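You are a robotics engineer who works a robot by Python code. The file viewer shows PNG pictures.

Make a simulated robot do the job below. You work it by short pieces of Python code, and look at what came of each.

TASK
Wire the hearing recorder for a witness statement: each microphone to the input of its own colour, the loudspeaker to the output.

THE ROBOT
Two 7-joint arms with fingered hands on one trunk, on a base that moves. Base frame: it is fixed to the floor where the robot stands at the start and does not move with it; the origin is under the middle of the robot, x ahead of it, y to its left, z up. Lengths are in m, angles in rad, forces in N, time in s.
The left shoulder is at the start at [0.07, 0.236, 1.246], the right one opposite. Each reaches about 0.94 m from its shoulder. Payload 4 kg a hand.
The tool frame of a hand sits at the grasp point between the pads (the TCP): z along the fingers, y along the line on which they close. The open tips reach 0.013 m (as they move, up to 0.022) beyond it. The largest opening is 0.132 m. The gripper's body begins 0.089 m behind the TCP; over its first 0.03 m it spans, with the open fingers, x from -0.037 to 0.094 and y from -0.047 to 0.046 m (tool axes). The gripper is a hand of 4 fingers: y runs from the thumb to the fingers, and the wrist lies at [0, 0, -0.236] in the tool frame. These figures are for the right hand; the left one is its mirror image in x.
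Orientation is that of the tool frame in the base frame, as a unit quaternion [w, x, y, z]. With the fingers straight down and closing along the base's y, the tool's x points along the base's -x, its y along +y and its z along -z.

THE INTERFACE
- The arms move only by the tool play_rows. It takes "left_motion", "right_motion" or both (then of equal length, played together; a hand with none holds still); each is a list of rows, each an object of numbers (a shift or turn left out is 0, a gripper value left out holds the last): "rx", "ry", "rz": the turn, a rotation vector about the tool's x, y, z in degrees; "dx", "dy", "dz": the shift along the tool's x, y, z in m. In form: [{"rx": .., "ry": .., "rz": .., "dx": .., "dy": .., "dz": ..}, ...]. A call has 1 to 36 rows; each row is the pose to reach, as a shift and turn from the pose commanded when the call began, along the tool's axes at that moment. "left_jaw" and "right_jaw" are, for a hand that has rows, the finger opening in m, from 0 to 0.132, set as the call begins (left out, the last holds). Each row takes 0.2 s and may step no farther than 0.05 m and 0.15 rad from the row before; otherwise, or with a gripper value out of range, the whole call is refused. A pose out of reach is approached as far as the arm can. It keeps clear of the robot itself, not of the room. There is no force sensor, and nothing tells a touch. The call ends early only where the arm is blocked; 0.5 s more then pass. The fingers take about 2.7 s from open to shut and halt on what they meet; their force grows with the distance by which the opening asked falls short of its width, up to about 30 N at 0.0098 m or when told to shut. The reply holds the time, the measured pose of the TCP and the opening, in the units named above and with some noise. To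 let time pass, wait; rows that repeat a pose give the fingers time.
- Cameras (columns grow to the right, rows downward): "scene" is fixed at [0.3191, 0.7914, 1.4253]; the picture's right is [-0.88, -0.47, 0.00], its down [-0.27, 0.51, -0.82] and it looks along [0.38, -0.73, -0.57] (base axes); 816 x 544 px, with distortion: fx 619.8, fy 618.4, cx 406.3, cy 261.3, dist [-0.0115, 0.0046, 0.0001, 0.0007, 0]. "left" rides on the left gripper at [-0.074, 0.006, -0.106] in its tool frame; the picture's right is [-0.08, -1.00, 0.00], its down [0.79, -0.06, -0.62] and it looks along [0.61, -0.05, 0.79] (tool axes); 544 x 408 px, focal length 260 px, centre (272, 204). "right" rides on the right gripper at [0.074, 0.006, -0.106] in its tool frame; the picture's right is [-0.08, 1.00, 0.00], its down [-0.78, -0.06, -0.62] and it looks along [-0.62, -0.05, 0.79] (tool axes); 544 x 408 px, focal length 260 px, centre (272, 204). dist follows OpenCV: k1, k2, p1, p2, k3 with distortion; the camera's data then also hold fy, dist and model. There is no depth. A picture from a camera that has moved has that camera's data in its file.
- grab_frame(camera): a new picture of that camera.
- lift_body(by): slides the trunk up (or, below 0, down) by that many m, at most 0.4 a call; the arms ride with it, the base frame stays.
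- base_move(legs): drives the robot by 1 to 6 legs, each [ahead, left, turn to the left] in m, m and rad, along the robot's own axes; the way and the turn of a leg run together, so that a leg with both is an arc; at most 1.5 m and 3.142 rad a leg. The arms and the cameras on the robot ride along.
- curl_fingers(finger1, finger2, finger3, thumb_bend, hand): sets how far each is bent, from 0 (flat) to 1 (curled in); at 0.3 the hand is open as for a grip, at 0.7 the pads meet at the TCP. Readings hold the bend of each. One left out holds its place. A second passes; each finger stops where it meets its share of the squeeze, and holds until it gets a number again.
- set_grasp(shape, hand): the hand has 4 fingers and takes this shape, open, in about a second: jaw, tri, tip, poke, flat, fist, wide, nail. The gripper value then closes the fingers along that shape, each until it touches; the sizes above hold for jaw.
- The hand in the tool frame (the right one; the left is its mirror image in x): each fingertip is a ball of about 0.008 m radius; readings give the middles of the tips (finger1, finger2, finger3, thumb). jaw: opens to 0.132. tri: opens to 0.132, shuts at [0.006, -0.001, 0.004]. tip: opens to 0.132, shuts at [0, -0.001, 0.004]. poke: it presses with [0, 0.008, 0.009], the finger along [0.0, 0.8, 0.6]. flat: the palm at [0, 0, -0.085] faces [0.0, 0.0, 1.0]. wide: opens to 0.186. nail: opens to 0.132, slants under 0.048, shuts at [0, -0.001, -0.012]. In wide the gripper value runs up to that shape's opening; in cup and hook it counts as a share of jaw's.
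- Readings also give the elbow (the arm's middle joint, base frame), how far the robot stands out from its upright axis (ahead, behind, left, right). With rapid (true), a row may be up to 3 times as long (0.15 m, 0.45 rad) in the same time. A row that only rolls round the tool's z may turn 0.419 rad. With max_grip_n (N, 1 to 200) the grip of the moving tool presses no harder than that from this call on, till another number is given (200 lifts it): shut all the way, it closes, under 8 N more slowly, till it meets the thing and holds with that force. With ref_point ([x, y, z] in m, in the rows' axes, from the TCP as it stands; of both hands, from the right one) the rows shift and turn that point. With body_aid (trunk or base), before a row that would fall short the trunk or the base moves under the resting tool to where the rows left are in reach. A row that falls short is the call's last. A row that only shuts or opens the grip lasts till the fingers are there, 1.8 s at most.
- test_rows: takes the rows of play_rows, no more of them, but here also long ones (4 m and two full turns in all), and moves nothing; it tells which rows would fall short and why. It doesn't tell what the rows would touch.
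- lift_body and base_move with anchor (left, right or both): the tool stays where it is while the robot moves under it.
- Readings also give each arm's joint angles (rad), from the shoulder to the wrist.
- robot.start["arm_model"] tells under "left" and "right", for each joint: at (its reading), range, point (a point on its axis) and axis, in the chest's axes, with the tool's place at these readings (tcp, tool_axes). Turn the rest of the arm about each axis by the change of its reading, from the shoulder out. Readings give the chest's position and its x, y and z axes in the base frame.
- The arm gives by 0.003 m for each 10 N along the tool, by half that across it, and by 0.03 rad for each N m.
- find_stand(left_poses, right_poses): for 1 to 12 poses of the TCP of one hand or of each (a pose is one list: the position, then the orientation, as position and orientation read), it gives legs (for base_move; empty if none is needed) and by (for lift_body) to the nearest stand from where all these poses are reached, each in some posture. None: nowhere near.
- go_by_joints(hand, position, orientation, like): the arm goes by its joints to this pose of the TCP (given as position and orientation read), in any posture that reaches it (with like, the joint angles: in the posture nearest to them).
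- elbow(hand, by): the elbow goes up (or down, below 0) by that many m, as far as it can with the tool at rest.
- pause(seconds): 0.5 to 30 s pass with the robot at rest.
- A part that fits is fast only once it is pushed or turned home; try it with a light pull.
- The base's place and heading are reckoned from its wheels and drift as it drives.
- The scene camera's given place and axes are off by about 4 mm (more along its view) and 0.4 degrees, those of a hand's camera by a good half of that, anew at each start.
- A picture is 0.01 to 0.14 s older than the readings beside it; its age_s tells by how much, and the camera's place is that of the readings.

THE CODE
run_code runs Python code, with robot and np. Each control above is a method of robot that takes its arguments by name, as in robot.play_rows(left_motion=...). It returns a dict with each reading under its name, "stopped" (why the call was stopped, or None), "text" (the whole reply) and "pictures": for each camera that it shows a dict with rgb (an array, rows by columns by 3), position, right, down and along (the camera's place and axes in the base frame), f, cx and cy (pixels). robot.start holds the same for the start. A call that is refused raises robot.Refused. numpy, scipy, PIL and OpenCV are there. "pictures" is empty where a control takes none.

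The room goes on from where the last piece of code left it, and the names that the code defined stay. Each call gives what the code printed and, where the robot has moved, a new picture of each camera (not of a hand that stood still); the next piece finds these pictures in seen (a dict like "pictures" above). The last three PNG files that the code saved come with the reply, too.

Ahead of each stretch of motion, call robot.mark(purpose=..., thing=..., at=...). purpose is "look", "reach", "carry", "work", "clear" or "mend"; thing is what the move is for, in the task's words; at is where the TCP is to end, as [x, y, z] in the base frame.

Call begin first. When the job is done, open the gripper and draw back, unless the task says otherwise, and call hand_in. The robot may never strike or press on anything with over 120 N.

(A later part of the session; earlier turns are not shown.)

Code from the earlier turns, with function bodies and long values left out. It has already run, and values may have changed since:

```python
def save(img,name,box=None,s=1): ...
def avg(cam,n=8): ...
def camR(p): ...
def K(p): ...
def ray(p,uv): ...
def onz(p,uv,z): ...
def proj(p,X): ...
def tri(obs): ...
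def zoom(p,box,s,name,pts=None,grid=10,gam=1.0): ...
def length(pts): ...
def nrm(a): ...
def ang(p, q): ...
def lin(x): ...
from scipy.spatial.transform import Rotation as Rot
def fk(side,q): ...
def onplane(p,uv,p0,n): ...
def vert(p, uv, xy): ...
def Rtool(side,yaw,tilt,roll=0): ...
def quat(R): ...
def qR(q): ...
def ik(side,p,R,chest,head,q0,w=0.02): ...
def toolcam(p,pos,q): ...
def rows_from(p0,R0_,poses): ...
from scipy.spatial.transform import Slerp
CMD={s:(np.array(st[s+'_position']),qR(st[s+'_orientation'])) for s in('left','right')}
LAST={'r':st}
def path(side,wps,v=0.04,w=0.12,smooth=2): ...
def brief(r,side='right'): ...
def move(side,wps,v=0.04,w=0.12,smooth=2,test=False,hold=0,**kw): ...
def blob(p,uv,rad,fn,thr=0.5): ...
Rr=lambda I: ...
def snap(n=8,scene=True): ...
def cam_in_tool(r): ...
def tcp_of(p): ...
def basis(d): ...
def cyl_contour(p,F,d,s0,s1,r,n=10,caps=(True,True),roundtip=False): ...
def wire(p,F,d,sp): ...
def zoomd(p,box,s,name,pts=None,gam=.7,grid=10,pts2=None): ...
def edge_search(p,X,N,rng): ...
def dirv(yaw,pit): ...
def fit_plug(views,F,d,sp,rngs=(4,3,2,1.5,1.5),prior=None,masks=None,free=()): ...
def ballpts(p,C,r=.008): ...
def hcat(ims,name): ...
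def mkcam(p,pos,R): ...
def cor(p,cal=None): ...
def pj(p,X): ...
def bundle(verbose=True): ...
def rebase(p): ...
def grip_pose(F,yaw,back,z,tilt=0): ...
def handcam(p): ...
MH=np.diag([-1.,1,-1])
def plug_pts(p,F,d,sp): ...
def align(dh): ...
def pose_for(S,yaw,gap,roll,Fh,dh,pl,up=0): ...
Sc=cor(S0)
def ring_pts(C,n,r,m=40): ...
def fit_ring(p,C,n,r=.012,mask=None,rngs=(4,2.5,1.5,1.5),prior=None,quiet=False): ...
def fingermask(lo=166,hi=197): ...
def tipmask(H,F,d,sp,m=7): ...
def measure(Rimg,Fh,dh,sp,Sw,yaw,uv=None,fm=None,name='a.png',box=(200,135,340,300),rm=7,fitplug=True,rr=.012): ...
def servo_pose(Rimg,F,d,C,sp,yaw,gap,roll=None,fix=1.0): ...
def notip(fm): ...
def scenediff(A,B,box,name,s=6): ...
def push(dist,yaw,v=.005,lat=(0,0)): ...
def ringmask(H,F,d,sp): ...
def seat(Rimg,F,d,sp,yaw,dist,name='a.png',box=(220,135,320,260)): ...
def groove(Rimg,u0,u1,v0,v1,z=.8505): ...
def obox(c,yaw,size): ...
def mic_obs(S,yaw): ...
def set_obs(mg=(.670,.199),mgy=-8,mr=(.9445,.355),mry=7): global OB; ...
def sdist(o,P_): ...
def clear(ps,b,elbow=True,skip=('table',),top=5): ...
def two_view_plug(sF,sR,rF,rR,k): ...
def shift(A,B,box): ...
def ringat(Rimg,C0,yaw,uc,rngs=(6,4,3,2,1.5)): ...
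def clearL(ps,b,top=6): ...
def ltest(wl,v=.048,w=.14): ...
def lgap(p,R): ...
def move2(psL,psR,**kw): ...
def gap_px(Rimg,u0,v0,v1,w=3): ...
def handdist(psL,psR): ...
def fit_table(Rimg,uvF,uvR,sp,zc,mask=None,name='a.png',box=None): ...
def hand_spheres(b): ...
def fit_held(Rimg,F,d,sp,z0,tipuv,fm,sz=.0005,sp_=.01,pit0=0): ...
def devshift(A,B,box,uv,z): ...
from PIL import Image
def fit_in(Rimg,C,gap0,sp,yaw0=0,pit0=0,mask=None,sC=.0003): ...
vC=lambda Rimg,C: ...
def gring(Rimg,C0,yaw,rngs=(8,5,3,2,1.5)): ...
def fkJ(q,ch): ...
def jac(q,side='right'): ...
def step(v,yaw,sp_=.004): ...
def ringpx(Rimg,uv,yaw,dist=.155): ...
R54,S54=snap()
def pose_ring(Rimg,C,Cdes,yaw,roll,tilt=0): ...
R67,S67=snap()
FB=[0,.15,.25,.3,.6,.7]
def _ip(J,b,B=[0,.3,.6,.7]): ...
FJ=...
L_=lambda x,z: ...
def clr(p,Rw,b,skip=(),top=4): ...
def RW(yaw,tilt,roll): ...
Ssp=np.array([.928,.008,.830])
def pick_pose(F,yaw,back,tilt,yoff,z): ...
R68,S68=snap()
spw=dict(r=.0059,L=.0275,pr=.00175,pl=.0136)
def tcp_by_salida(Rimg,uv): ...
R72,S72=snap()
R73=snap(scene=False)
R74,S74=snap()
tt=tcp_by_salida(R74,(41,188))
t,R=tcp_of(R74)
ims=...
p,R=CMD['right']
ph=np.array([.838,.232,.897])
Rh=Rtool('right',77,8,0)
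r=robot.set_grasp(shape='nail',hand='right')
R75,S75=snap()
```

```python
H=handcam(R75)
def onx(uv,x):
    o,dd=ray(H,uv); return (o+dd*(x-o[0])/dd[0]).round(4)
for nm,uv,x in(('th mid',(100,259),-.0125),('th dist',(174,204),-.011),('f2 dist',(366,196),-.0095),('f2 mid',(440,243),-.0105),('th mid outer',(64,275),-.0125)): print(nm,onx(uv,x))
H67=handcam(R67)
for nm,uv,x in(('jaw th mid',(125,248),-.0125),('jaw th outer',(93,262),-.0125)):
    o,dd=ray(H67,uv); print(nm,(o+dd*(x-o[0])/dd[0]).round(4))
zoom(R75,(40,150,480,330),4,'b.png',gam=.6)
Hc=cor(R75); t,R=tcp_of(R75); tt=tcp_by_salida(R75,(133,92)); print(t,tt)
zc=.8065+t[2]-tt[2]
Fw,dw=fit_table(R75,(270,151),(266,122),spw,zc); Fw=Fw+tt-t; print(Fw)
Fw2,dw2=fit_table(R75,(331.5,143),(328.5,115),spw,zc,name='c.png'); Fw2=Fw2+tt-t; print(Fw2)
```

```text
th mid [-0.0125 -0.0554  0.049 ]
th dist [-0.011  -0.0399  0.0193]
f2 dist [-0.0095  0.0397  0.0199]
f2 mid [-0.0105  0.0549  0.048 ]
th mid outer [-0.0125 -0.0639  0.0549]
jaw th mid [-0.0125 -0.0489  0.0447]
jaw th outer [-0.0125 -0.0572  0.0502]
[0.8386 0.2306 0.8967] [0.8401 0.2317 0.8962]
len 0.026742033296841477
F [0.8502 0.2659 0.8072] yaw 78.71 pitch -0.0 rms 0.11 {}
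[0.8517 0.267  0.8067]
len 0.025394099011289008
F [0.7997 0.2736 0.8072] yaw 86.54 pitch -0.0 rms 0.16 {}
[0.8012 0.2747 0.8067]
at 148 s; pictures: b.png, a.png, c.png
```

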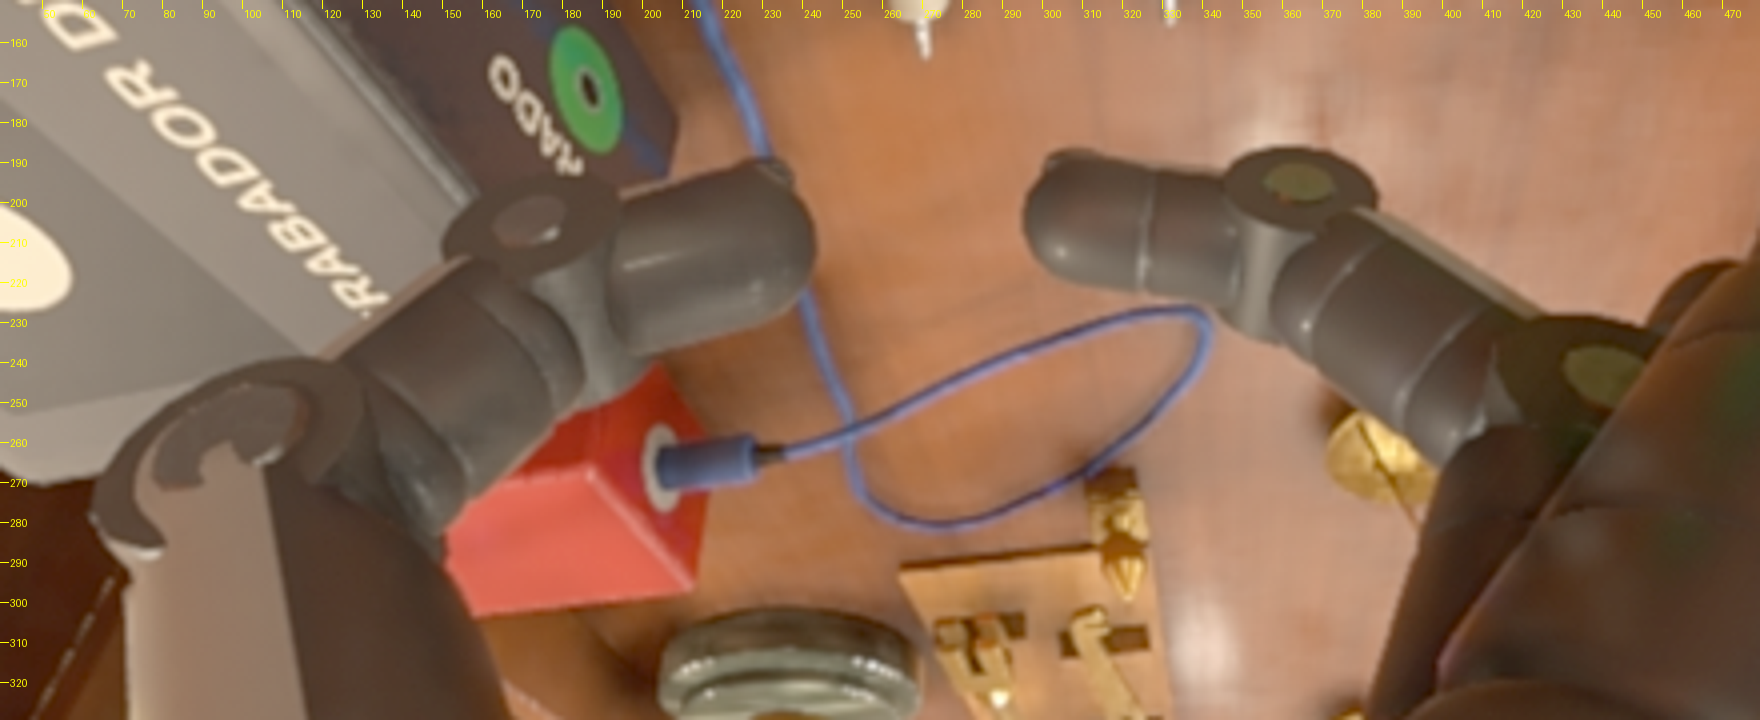

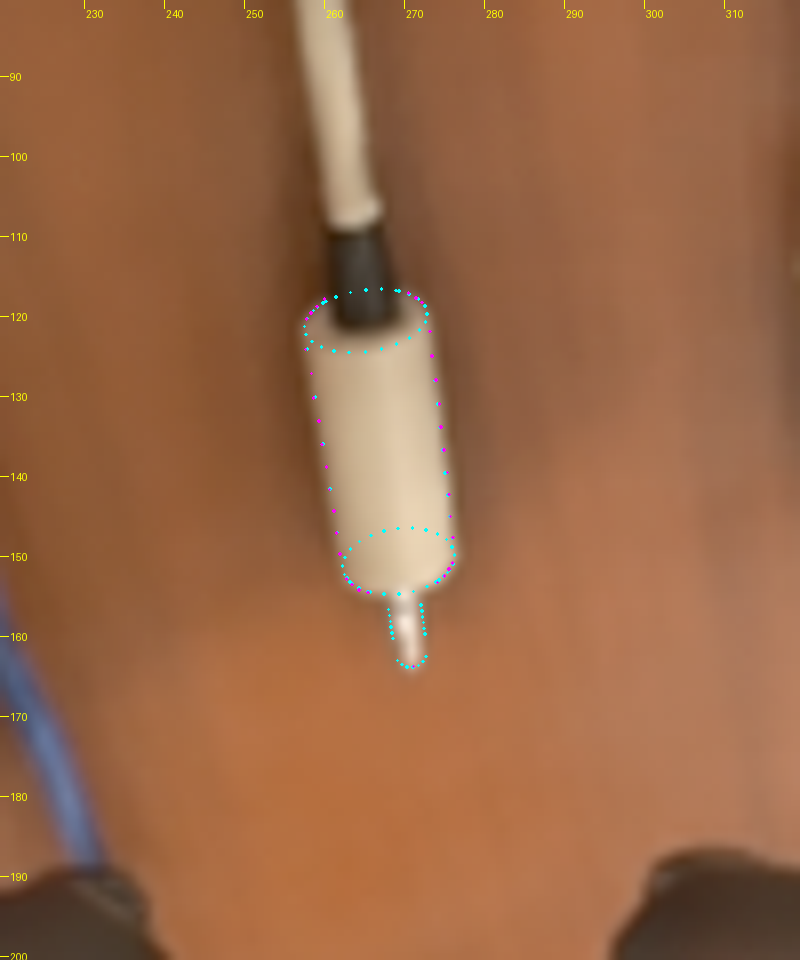

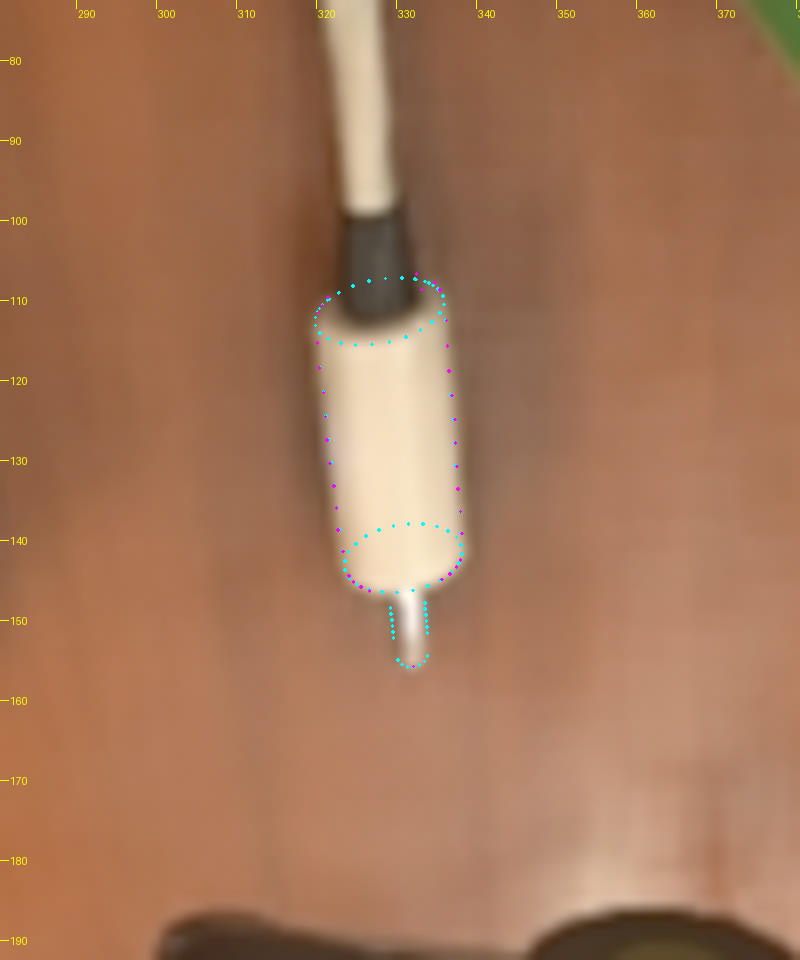

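```python
ims=[]
for S,Ri in((S54,R54),(S68,R68),(S75,R75)):
    t,R=tcp_of(Ri); Rw=R@MH; c=proj(Sc,t+Rw@[0,0,.11]).astype(int); box=(c[0]-60,c[1]-60,c[0]+60,c[1]+60)
    pts=[proj(Sc,t+Rw@[x,y,z]) for x in(-.037,.037) for y in(-.047,.046) for z in(.089,.119)]
    zoom(S,tuple(int(v) for v in box),5,'t.png',pts=np.array(pts),gam=.6); ims.append(Image.open('t.png').copy())
hcat(ims,'a.png')
```

```text
at 148 s; pictures: t.png, a.png
```

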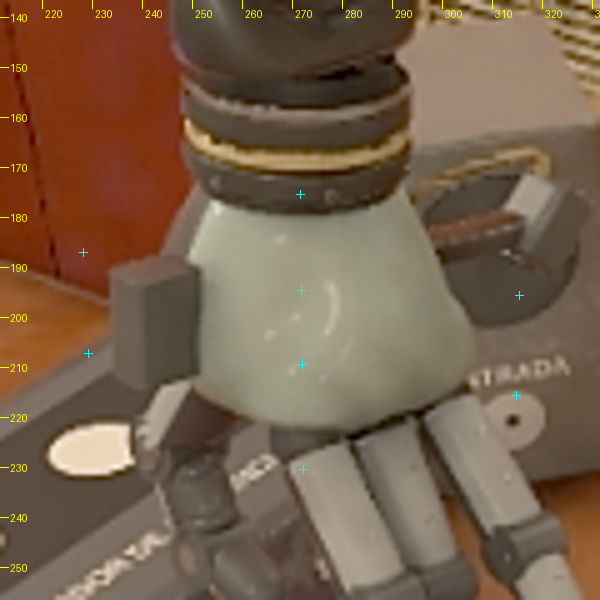

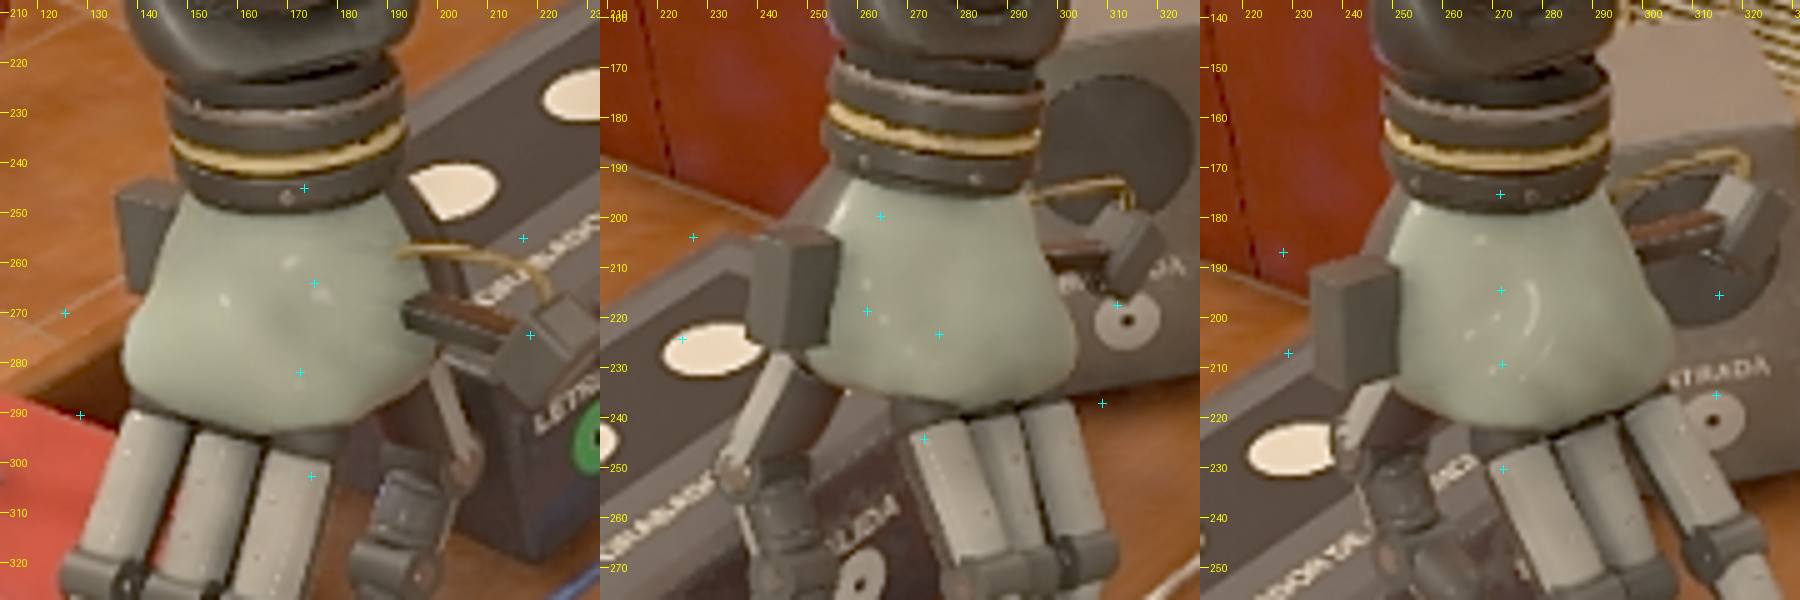

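```python
zoom(R75,(340,0,544,130),5,'a.png',gam=.6)
Hc=cor(R75); t,R=tcp_of(R75); off=tt-t
for uv,z in(((392,96),.852),((368,63),.8005),((544,76),.852),((407,0),.852)): print(uv,(onz(Hc,uv,z-off[2])+off).round(4))
_hs_j=hand_spheres
def nail_spheres(op,b1=0,b3=0):
    Sp=[];nm=[]; h=op/2+.009
    J1=lambda bb:np.array([[np.interp(bb,FB,FJ[:,k,c]) for c in(0,1)] for k in range(3)]+[[.037,.095]])
    for name,x,j in(('f1',-.023,J1(b1)),('f3',.023,J1(b3)),('f2',0,np.array([[h-.0015,.0113],[h+.0195,.020],[.045+.48*h,.048],[.037,.095]])),('th',0,np.array([[-h-.0015,.0113],[-h-.0195,.0195],[-.0455-.48*h,.049],[-.033,.095]]))):
        rr=[.008,.0105,.012,.013]
        for k in range(3):
            for s in np.linspace(0,1,4,endpoint=False): Sp.append([x,*(j[k]+(j[k+1]-j[k])*s),rr[k]+(rr[k+1]-rr[k])*s]); nm.append(name)
    S0_,n0=_hs_j([0,0,0,0])
    for s,n_ in zip(S0_,n0):
        if n_ in('ring','wrist','cam'): Sp.append(list(s)); nm.append(n_)
    for x in(-.017,.017):
        for y in(-.026,0,.026):
            for z in(.108,.125): Sp.append([x,y,z,.021]); nm.append('palm')
    for z in(.108,.118,.128): Sp.append([.045,0,z,.012]); nm.append('box')
    return np.array(Sp),nm
def hand_spheres(b): return nail_spheres(*b[1:]) if isinstance(b[0],str) else _hs_j(b)
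OB['w2']=('cap',Fw2-dw2*.005,Fw2-dw2*.023,.0059)
def nail_pose(F,yaw,back,tilt,roll,yoff=0,hz=.8093):
    Rw=RW(yaw,tilt,roll); a=np.radians(yaw); c=np.array(F)-nrm(np.radians(78.7 if F is Fw else yaw))*back+nrm(a+np.pi/2)*yoff; c[2]=hz
    return c-Rw@[0,-.0015,.0113],Rw
for yaw,tilt,roll,back in((78.7,14,1.5,.023),(78.7,10,1,.023),(78.7,4,0,.023),(75,10,1,.023),(75,14,1.5,.023),(72,14,1.5,.023)):
    pg,Rw=nail_pose(Fw,yaw,back,tilt,roll); print(yaw,tilt,pg,clr(pg,Rw,['n',.018],top=6))
```

```text
(392, 96) [0.7689 0.224  0.852 ]
(368, 63) [0.768  0.2245 0.8005]
(544, 76) [0.6944 0.2369 0.852 ]
(407, 0) [0.7637 0.1826 0.852 ]
78.7 14 [0.846  0.2474 0.7984] [(-7.7, 'gbase', 'f1'), (-1.3, 'w2', 'f2'), (-0.9, 'table', 'f1'), (0.3, 'table', 'th'), (1.3, 'table', 'f2'), (1.9, 'rec', 'th')]
78.7 10 [0.8459 0.2467 0.7982] [(-5.4, 'gbase', 'f1'), (-1.5, 'w2', 'f2'), (-0.2, 'table', 'f1'), (0.5, 'table', 'th'), (1.1, 'table', 'f2'), (1.7, 'rec', 'th')]
78.7 4 [0.8459 0.2455 0.798 ] [(-2.0, 'w2', 'f2'), (-1.0, 'gbase', 'f1'), (0.4, 'table', 'f1'), (0.8, 'table', 'f2'), (0.8, 'table', 'th'), (1.8, 'rec', 'th')]
75 10 [0.8461 0.2467 0.7982] [(-1.5, 'gbase', 'f1'), (-1.3, 'w2', 'f2'), (-0.2, 'table', 'f1'), (0.5, 'table', 'th'), (1.1, 'table', 'f2'), (2.8, 'rec', 'th')]
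75 14 [0.8462 0.2475 0.7984] [(-4.4, 'gbase', 'f1'), (-1.1, 'w2', 'f2'), (-0.9, 'table', 'f1'), (0.3, 'table', 'th'), (1.3, 'table', 'f2'), (3.1, 'rec', 'th')]
72 14 [0.8464 0.2476 0.7984] [(-0.9, 'table', 'f1'), (-0.9, 'w2', 'f2'), (-0.8, 'gbase', 'f1'), (0.3, 'table', 'th'), (1.3, 'table', 'f2'), (4.2, 'rec', 'th')]
at 148 s; pictures: a.png
```

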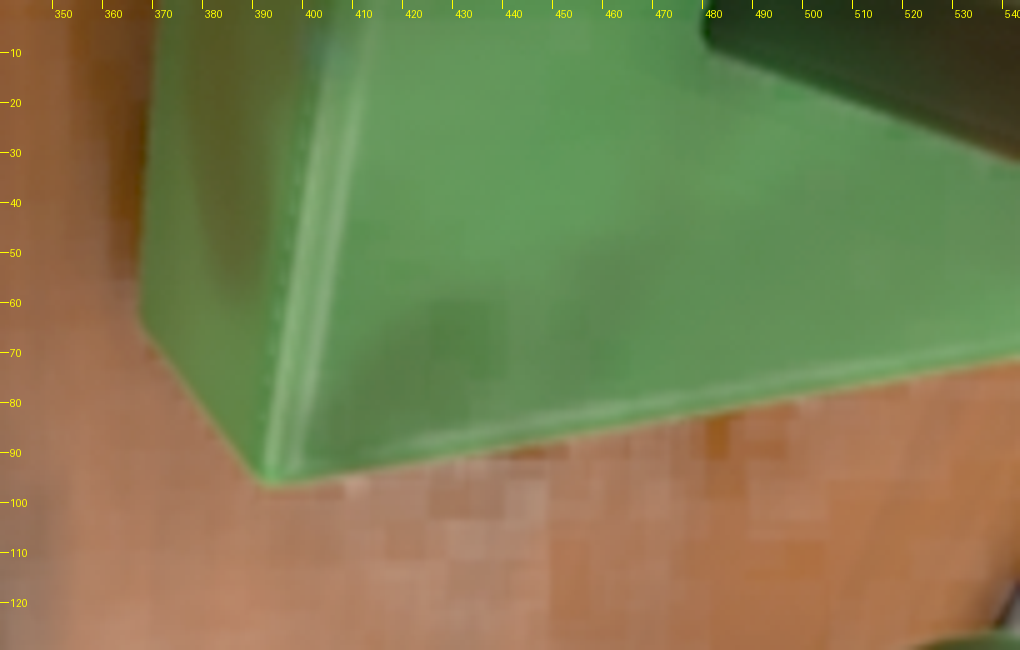

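```python
Rg_=Rot.from_euler('z',-9,degrees=True).as_matrix(); OB['gbase']=('box',np.array([.7685,.2243,.826])+Rg_@[-.055,-.037,0],Rg_,np.array([.055,.037,.026]))
dC=CMD['right'][0]-tt; print('cmd-true',dC); dC=np.array([-.0012,0,.0003])
pg,Rw=nail_pose(Fw,75,.013,10,1.5,yoff=-.0005,hz=.8098); print(pg,clr(pg,Rw,['n',.018],top=6))
Rg=Rw@MH; pg=pg+dC
robot.mark(purpose='reach',thing='white plug for the loudspeaker',at=list(map(float,pg)))
wps=[(pg+[0,0,.07],Rg),(pg+[0,0,.02],Rg),(pg+[0,0,.008],Rg)]
ps=path('right',wps,v=.025); clear([(p-dC,R) for p,R in ps],['n',.02],top=5)
move('right',wps,v=.025,right_jaw=.018)
R76,S76=snap()
zoom(R76,(140,110,440,290),4,'a.png',gam=.7)
```

```text
cmd-true [-0.0021  0.0003  0.0008]
[0.8484 0.2564 0.7987] [(0.4, 'rec', 'th'), (0.6, 'w2', 'f2'), (0.8, 'table', 'th'), (1.2, 'table', 'f1'), (1.8, 'table', 'f2'), (7.6, 'gbase', 'f1')]
6 [('rec', (-0.0, 'th', 5)), ('w2', (0.0068, 'f2', 5)), ('gbase', (0.0088, 'f1', 5)), ('gneck', (0.0297, 'f1', 0)), ('gneck2', (0.0328, 'f1', 0))]
t 149.3 stopped None pos [0.8474, 0.255, 0.8045] err [ 0.0002 -0.0014 -0.0025] rot [-0.1  -0.33  0.01] w 0.0173 bend [0.02, 0.71, 0.04, 0.54]
  tips [[0.022, 0.1, -0.01], [0.0003, 0.0172, -0.0108], [-0.0222, 0.0984, -0.0083], [0.0001, -0.0172, -0.0122]] q [1.688, 0.227, -2.206, 1.539, -0.787, 0.145, 0.038] elbow [0.7195, -0.0089, 1.2696] chest [0.3052, 0.2796, 1.2476]
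at 149 s; pictures: scene, right, a.png
```

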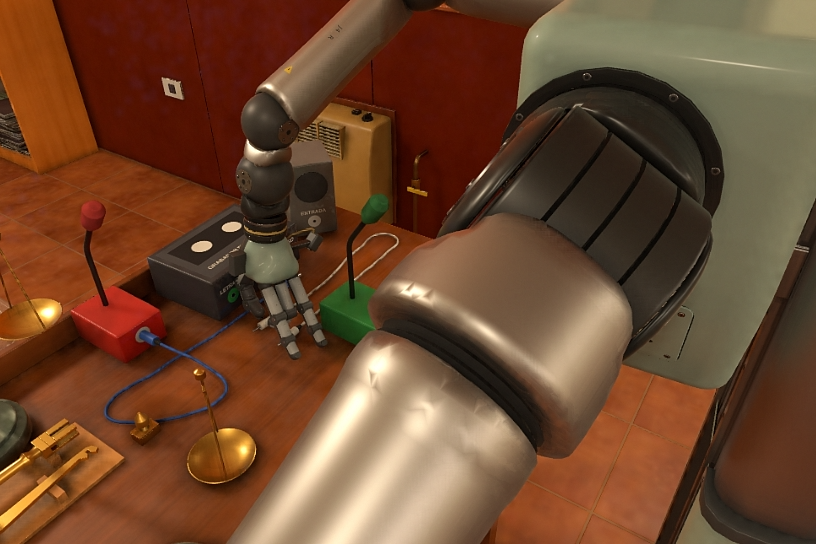

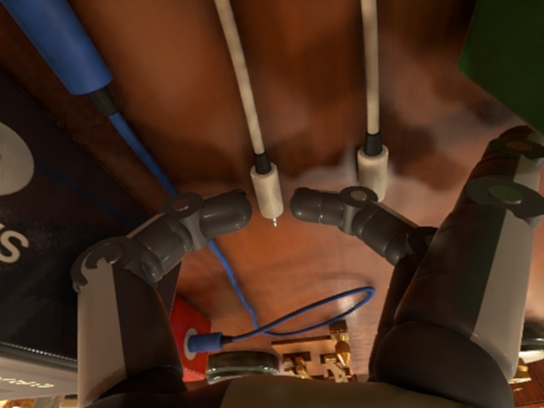

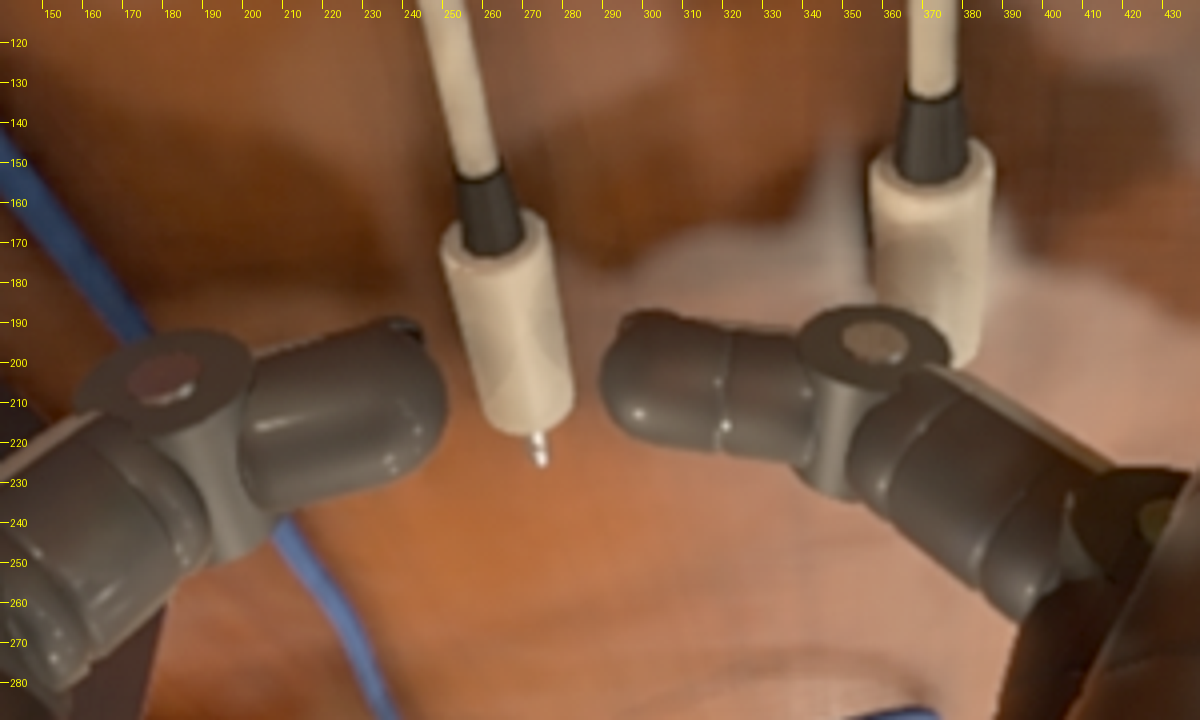

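```python
def fit_hand(Rimg,F0,d0,sp,mask=None,level=False,name='a.png',box=(220,130,320,250),rngs=(4,3,2,1.5,1.5),prior=None):
    H=handcam(Rimg); t,R=tcp_of(Rimg); up=(R@MH).T@[0,0,1.]
    pr=prior or ((lambda F,d:np.array([(d@up)/.003])) if level else None)
    F,d,_,E=fit_plug([H],F0,d0,sp,rngs=rngs,masks=[mask],prior=pr)
    zoomd(H,box,8,name,wire(H,F,d,sp),pts2=E[0][0][E[0][2]>0]); return F,d,up
t,R=tcp_of(R76); Rw=R@MH
F,d_,up=fit_hand(R76,Rw.T@(Fw-t),Rw.T@dw,spw,level=True)
tips=np.array(LAST['r']['right_fingertips'])@MH.T
print(t,'tips above plug axis',((tips-F)@up*1e3).round(1),'tcp z by plug',.8065-F@up)
```

```text
F [ 0.0103 -0.0005  0.0007] yaw 3.57 pitch -10.05 rms 0.11 {}
[0.8479 0.2566 0.8051] tips above plug axis [ 5.4  8.5 11.4  9.2] tcp z by plug 0.8040494742694693
at 149 s; pictures: a.png
```

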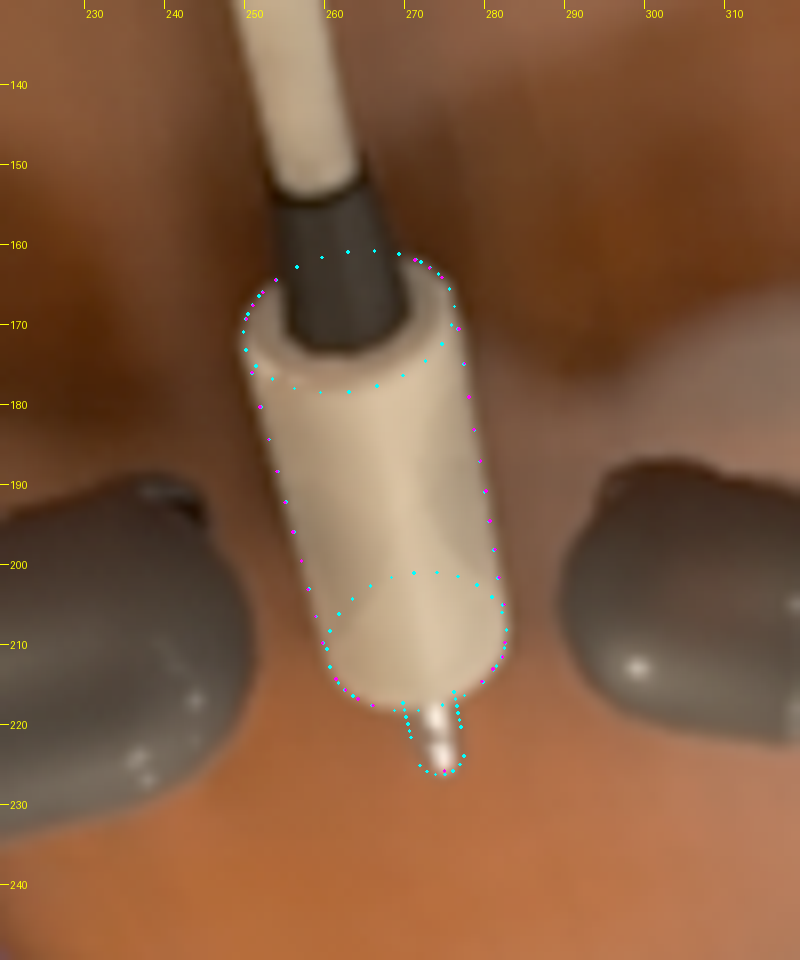

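```python
p,R=CMD['right']
move('right',[(p+[0,0,-.0062],R)],v=.004)
move('right',[CMD['right']],right_jaw=0.0,max_grip_n=5)
R77,S77=snap()
F,d_,up=fit_hand(R77,F+up*.006,d_,spw,level=True,mask=fingermask(186,226))
tips=np.array(LAST['r']['right_fingertips'])@MH.T
print('tips above plug axis',((tips-F)@up*1e3).round(1))
```

```text
t 150.4 stopped None pos [0.8482, 0.2543, 0.7996] err [ 0.001  -0.0021 -0.0012] rot [-0.03 -0.42  0.01] w 0.0175 bend [0.02, 0.71, 0.04, 0.54]
  tips [[0.0237, 0.1012, -0.01], [0.0003, 0.0172, -0.0108], [-0.0222, 0.0984, -0.0083], [0.0, -0.0189, -0.0118]] q [1.677, 0.225, -2.208, 1.531, -0.78, 0.14, 0.035] elbow [0.7196, -0.0093, 1.2668] chest [0.3049, 0.2796, 1.2476]
t 151.5 stopped None pos [0.8478, 0.255, 0.7992] err [ 0.0006 -0.0014 -0.0016] rot [0.04 0.06 0.05] w 0.0075 bend [0.04, 0.74, 0.07, 0.89]
  tips [[0.023, 0.0996, -0.0091], [-0.0002, 0.0107, -0.012], [-0.0232, 0.0961, -0.0067], [-0.0001, -0.0142, -0.0128]] q [1.677, 0.223, -2.208, 1.522, -0.782, 0.152, 0.03] elbow [0.7176, -0.0068, 1.2642] chest [0.3057, 0.2796, 1.2476]
F [ 0.0109 -0.0011  0.0065] yaw 2.07 pitch -10.12 rms 0.04 {}
tips above plug axis [-0.6  3.8  5.   3.9]
at 151 s; pictures: scene, right, a.png
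```

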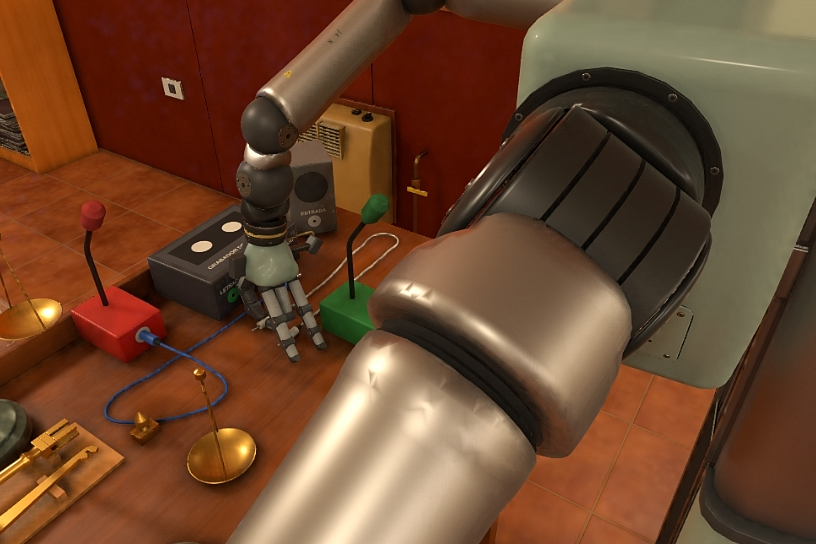

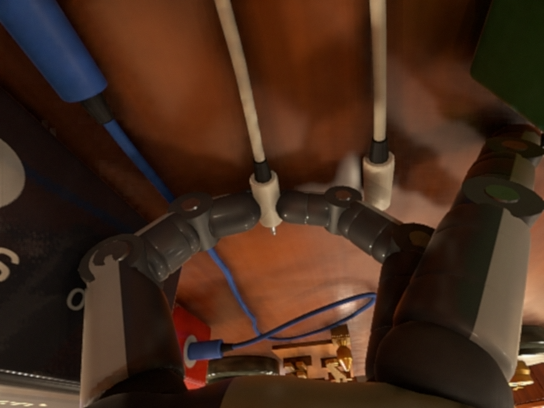

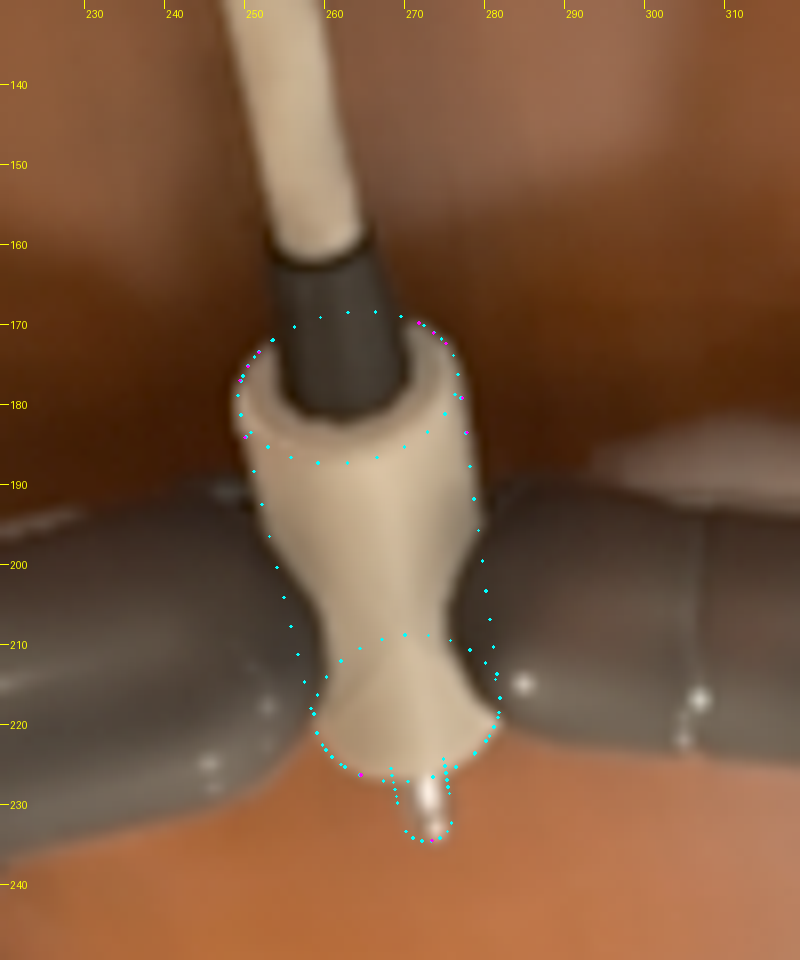

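```python
Fh,dh=F,d_
def nail_pose(F,pyaw,back,psi,tilt,roll,hz=.8097):
    Rw=RW(pyaw,tilt,roll)@Rot.from_euler('z',psi,degrees=True).as_matrix(); c=np.array(F)-nrm(np.radians(pyaw))*back; c[2]=hz
    return c-Rw@[0,-.0015,.0118],Rw
for c,py in(((.848,.278),58),((.848,.283),60),((.850,.280),55)):
    Fn=np.r_[c,.8065]+nrm(np.radians(py))*.023
    pg,Rw=nail_pose(Fn,py,.023,6,11,1.5); print(c,py,pg,clr(pg,Rw,['n',.016],top=7))
# at the loudspeaker
for roll in(32,36,40):
  for gap in(.005,0):
    Rw=RW(-44,11,0)@Rot.from_euler('z',6,degrees=True).as_matrix(); Rw=Rot.from_rotvec(nrm(np.radians(-44))*np.radians(roll)).as_matrix()@Rw
    pp=Ssp-nrm(np.radians(-44))*(.023+gap)-Rw@[0,-.0015,.0085]; print(roll,gap,clr(pp,Rw,['n',.007],top=6))
```

```text
(0.848, 0.278) 58 [0.8476 0.2807 0.7981] [(-1.9, 'table', 'f1'), (0.6, 'table', 'th'), (0.8, 'table', 'f2'), (6.9, 'table', 'f3'), (8.9, 'rec', 'th'), (12.5, 'w2', 'f2'), (33.0, 'rec', 'palm')]
(0.848, 0.283) 60 [0.8475 0.2857 0.7981] [(-1.9, 'table', 'f1'), (0.6, 'table', 'th'), (0.8, 'table', 'f2'), (6.9, 'table', 'f3'), (8.1, 'rec', 'th'), (15.5, 'w2', 'f2'), (32.8, 'rec', 'palm')]
(0.85, 0.28) 55 [0.8497 0.2827 0.7981] [(-1.9, 'table', 'f1'), (0.6, 'table', 'th'), (0.8, 'table', 'f2'), (6.9, 'table', 'f3'), (8.5, 'rec', 'th'), (16.9, 'w2', 'f2'), (31.9, 'rec', 'palm')]
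32 0.005 [(-1.8, 'rec', 'f1'), (-1.4, 'spk', 'box'), (8.1, 'rec', 'f3'), (11.9, 'spk', 'f3'), (12.6, 'table', 'th'), (12.9, 'spk', 'palm')]
32 0 [(-2.9, 'spk', 'box'), (-1.8, 'rec', 'f1'), (6.9, 'spk', 'f3'), (8.1, 'spk', 'palm'), (8.5, 'rec', 'f3'), (12.6, 'table', 'th')]
36 0.005 [(4.1, 'rec', 'f1'), (4.4, 'spk', 'box'), (10.4, 'table', 'th'), (11.7, 'spk', 'f3'), (14.3, 'rec', 'f3'), (14.4, 'spk', 'palm')]
36 0 [(3.5, 'spk', 'box'), (4.1, 'rec', 'f1'), (6.7, 'spk', 'f3'), (9.4, 'spk', 'palm'), (10.4, 'table', 'th'), (13.7, 'spk', 'th')]
40 0.005 [(8.2, 'table', 'th'), (9.8, 'rec', 'f1'), (10.3, 'spk', 'box'), (11.7, 'spk', 'f3'), (14.4, 'spk', 'palm'), (18.7, 'spk', 'th')]
40 0 [(6.7, 'spk', 'f3'), (8.2, 'table', 'th'), (9.4, 'spk', 'palm'), (9.6, 'spk', 'box'), (9.8, 'rec', 'f1'), (13.7, 'spk', 'th')]
at 151 s; pictures: none, as the robot has not moved
```

```python
p,Rc=CMD['right']; Rw=Rc@MH; Fc=p+Rw@Fh; dw_=Rw@dh; y0=np.degrees(np.arctan2(dw_[1],dw_[0]))
Fn=np.array([.848,.275,Fc[2]])+nrm(np.radians(58))*.023
Rz=Rot.from_euler('z',58-y0,degrees=True).as_matrix(); Rn=Rz@Rw; pn=Fn-Rn@Fh; print(y0,pn-p)
robot.mark(purpose='carry',thing='white plug, into the open for the rear grip',at=list(map(float,pn)))
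Rm_=Rot.from_euler('z',(58-y0)/2,degrees=True).as_matrix()@Rc
move('right',[((p+pn)/2+[0,0,.003],Rm_),(pn,Rn@MH)],v=.012,w=.1)
move('right',[CMD['right']],right_jaw=.016)
R78,S78=snap()
F,d_,up=fit_hand(R78,Fh,dh,spw,level=True,mask=fingermask(196,214))
tips=np.array(LAST['r']['right_fingertips'])@MH.T
print('tips above plug axis',((tips-F)@up*1e3).round(1))
```

```text
77.03813930921618 [0.0065 0.0308 0.    ]
t 153.0 stopped None pos [0.8537, 0.2861, 0.8011] err [-0.     -0.0012  0.0003] rot [0.1  0.41 0.27] w 0.0051 bend [0.08, 0.74, 0.21, 0.89]
  tips [[0.0233, 0.0946, -0.0056], [0.0008, 0.0097, -0.0104], [-0.023, 0.0836, 0.0005], [-0.0001, -0.0129, -0.0119]] q [1.635, 0.164, -2.136, 1.48, -0.848, 0.079, 0.372] elbow [0.7215, 0.0134, 1.2554] chest [0.3065, 0.2789, 1.2482]
t 154.7 stopped None pos [0.8537, 0.2868, 0.8012] err [-0.     -0.0005  0.0004] rot [ 0.02  0.13 -0.17] w 0.0147 bend [0.08, 0.71, 0.2, 0.54]
  tips [[0.0234, 0.096, -0.0066], [0.0009, 0.0148, -0.0104], [-0.0227, 0.0838, 0.0008], [0.0004, -0.0179, -0.0119]] q [1.634, 0.164, -2.135, 1.485, -0.848, 0.068, 0.382] elbow [0.7215, 0.0134, 1.2554] chest [0.3068, 0.2792, 1.2481]
F [0.0097 0.0014 0.0048] yaw 13.57 pitch -10.13 rms 0.09 {}
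tips above plug axis [-1.4  4.  -1.   4.7]
at 155 s; pictures: scene, right, a.png
```

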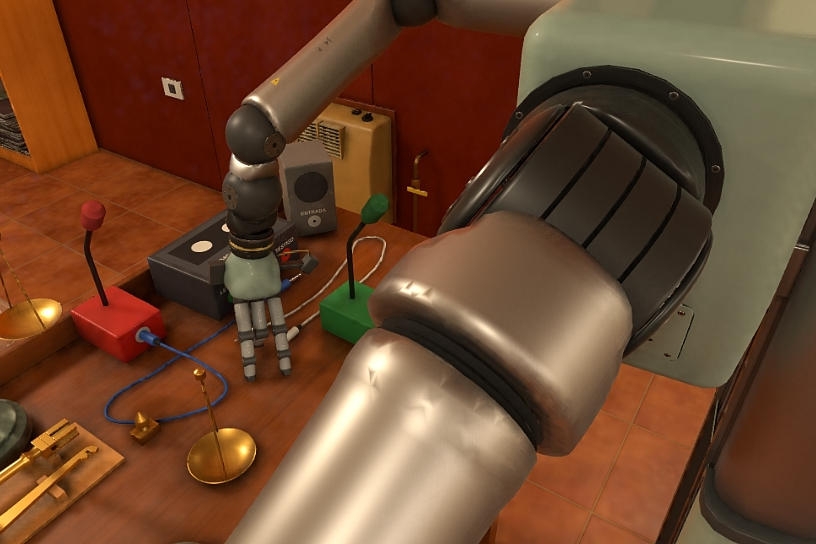

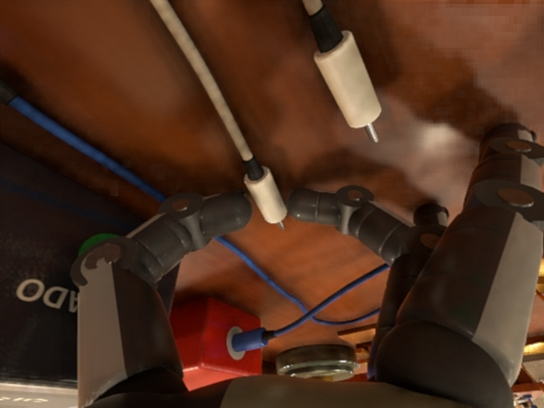

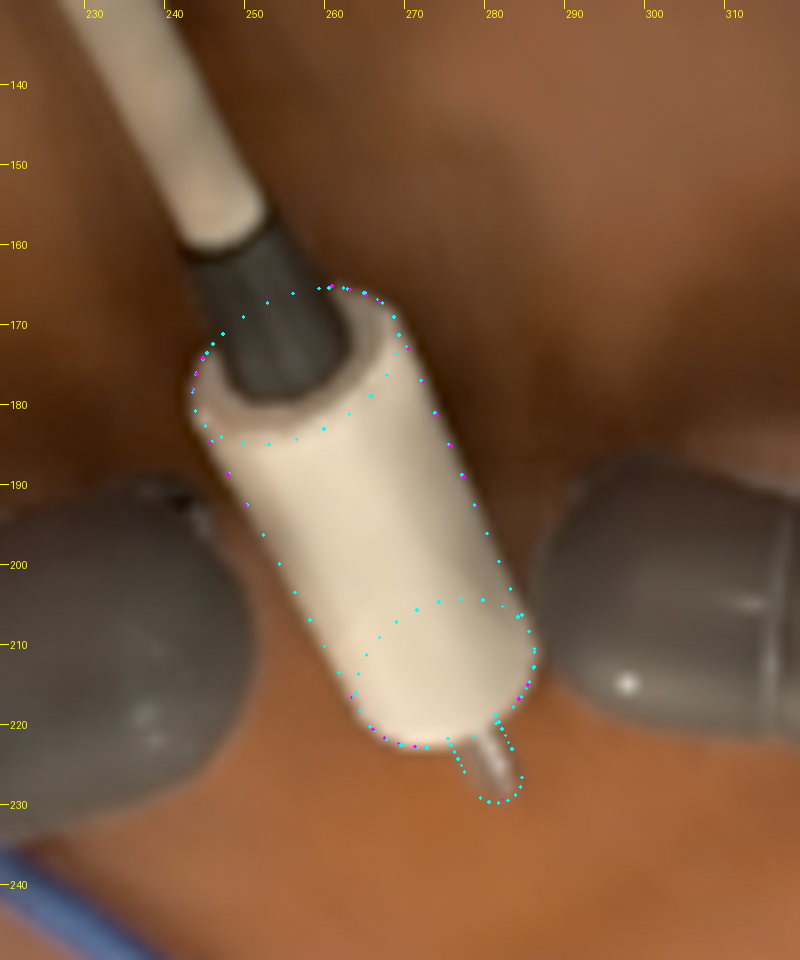

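```python
t,R=tcp_of(R78); p,Rc=CMD['right']; Rw=Rc@MH; dw_=Rw@d_; py=np.degrees(np.arctan2(dw_[1],dw_[0])); Ft=t+(R@MH)@F; Fc=p+Rw@F; print(py,Ft,Fc)
Hc=cor(R78); a_=onz(Hc,(364,118),Ft[2]); b_=onz(Hc,(335,47),Ft[2]); print('w2',a_,b_); OB['w2']=('cap',a_,b_,.0059)
for psi,tilt,roll in((6,11,2.5),(4,12,2.5),(2,13,2.5)):
    pg,Rn=nail_pose(Ft,py,.023,psi,tilt,roll,hz=Ft[2]+.003); print(psi,tilt,pg,clr(pg,Rn,['n',.015,.08,.2],top=7))
```

```text
69.32125909999743 [0.8579 0.2957 0.8069] [0.8576 0.2952 0.8072]
w2 [0.8007 0.2746 0.8069] [0.7979 0.2473 0.8069]
6 11 [0.8486 0.2768 0.7984] [(-6.1, 'table', 'f1'), (-4.8, 'table', 'f3'), (0.6, 'table', 'th'), (1.3, 'table', 'f2'), (2.0, 'rec', 'th'), (2.5, 'w2', 'f2'), (24.2, 'w2', 'f1')]
4 12 [0.8487 0.2771 0.7984] [(-5.9, 'table', 'f1'), (-3.9, 'table', 'f3'), (0.5, 'table', 'th'), (1.4, 'table', 'f2'), (2.6, 'rec', 'th'), (3.3, 'w2', 'f2'), (24.5, 'w2', 'f1')]
2 13 [0.8488 0.2773 0.7985] [(-5.6, 'table', 'f1'), (-2.9, 'table', 'f3'), (0.4, 'table', 'th'), (1.5, 'table', 'f2'), (3.3, 'rec', 'th'), (4.1, 'w2', 'f2'), (24.8, 'w2', 'f1')]
at 155 s; pictures: none, as the robot has not moved
```

```python
pg,Rn=nail_pose(Fc,py,.023,5,13,2.5,hz=Fc[2]+.0034)
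robot.mark(purpose='reach',thing='white plug for the loudspeaker',at=list(map(float,pg)))
p,Rc=CMD['right']; Rmid=Slerp([0,1],Rot.from_matrix([Rc,Rn@MH]))(.5).as_matrix()
move('right',[((p+pg)/2+[0,0,.003],Rmid),(pg,Rn@MH)],v=.012,w=.1,max_grip_n=200)
R79,S79=snap()
F,d_,up=fit_hand(R79,Rn.T@(Fc-pg),Rn.T@dw_,spw,level=True,mask=fingermask(196,214),box=(220,140,320,260))
tips=np.array(LAST['r']['right_fingertips'])@MH.T
print('tips above plug axis',((tips-F)@up*1e3).round(1),'behind front',((F-tips)@d_*1e3).round(1))
```

```text
t 156.2 stopped None pos [0.8486, 0.2773, 0.8012] err [0.0001 0.0005 0.002 ] rot [ 0.08  1.02 -0.62] w 0.0147 bend [0.1, 0.71, 0.21, 0.55]
  tips [[0.0234, 0.0956, -0.0049], [0.0009, 0.0148, -0.0104], [-0.0227, 0.0838, 0.0008], [0.0004, -0.0179, -0.0119]] q [1.656, 0.218, -2.185, 1.513, -0.749, 0.145, 0.061] elbow [0.7187, -0.0028, 1.2615] chest [0.3048, 0.2804, 1.2485]
F [ 0.0204 -0.0044  0.0018] yaw -4.23 pitch -12.67 rms 0.09 {}
tips above plug axis [-2.6  4.5  1.6  4.7] behind front [50.5 24.   3.6 21.5]
at 156 s; pictures: scene, right, a.png
```

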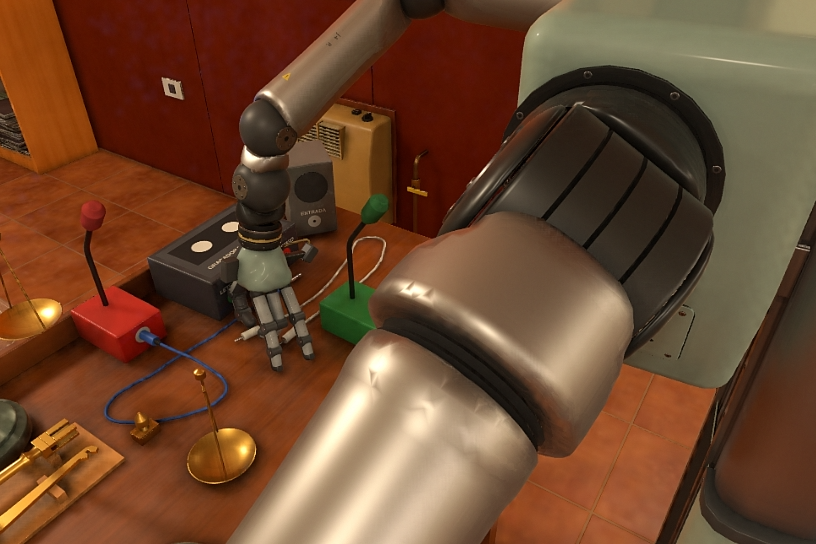

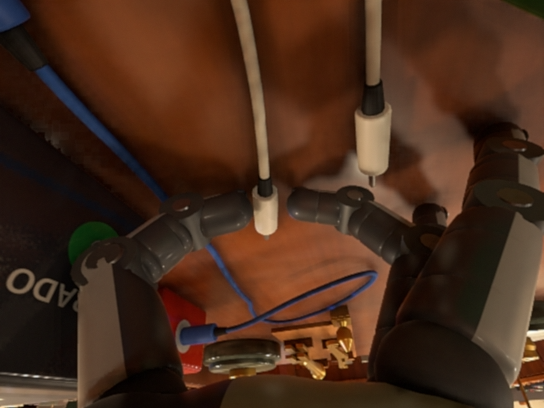

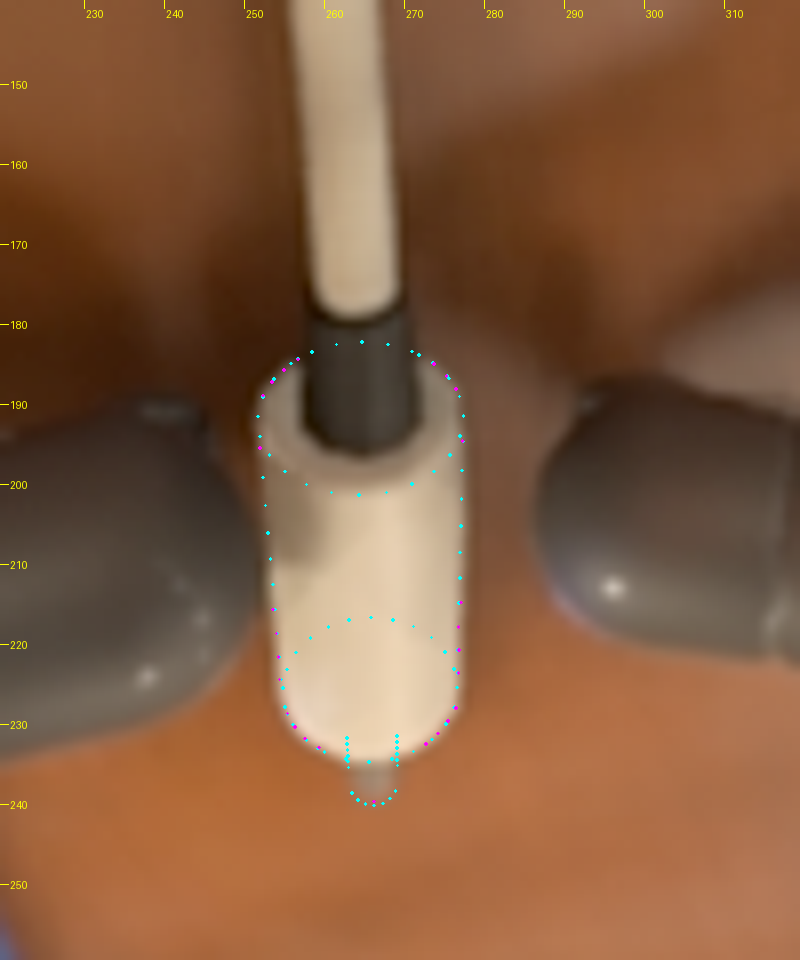

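```python
p,Rc=CMD['right']; a=np.radians(py)
Rn2=Rot.from_rotvec(nrm(a)*np.radians(1.2)).as_matrix()@Rc
move('right',[(p+nrm(a+np.pi/2)*.001+[0,0,-.0015],Rn2)],v=.002,right_jaw=.019,hold=2)
R80,S80=snap()
F,d_,up=fit_hand(R80,F+[0,-.001,.003],d_,spw,level=True,mask=fingermask(196,214),box=(220,140,320,260))
tips=np.array(LAST['r']['right_fingertips'])@MH.T
print('tips above plug axis',((tips-F)@up*1e3).round(1),'behind front',((F-tips)@d_*1e3).round(1),tcp_of(R80)[0])
```

```text
t 157.3 stopped None pos [0.8488, 0.2764, 0.7991] err [ 0.0012 -0.0007  0.0014] rot [ 0.06  0.48 -0.38] w 0.0177 bend [0.06, 0.7, 0.03, 0.54]
  tips [[0.0227, 0.0986, -0.0082], [-0.0001, 0.0169, -0.0098], [-0.0229, 0.0999, -0.0104], [0.0, -0.0186, -0.0129]] q [1.649, 0.222, -2.185, 1.504, -0.742, 0.157, 0.049] elbow [0.7169, -0.0074, 1.2582] chest [0.305, 0.2801, 1.2484]
F [ 0.0237 -0.0048  0.0019] yaw -2.89 pitch -12.95 rms 0.25 {}
tips above plug axis [ 1.2  3.5 13.8  4.6] behind front [51.6 25.8  7.8 24.8] [0.8473 0.2766 0.7994]
at 157 s; pictures: scene, right, a.png
```

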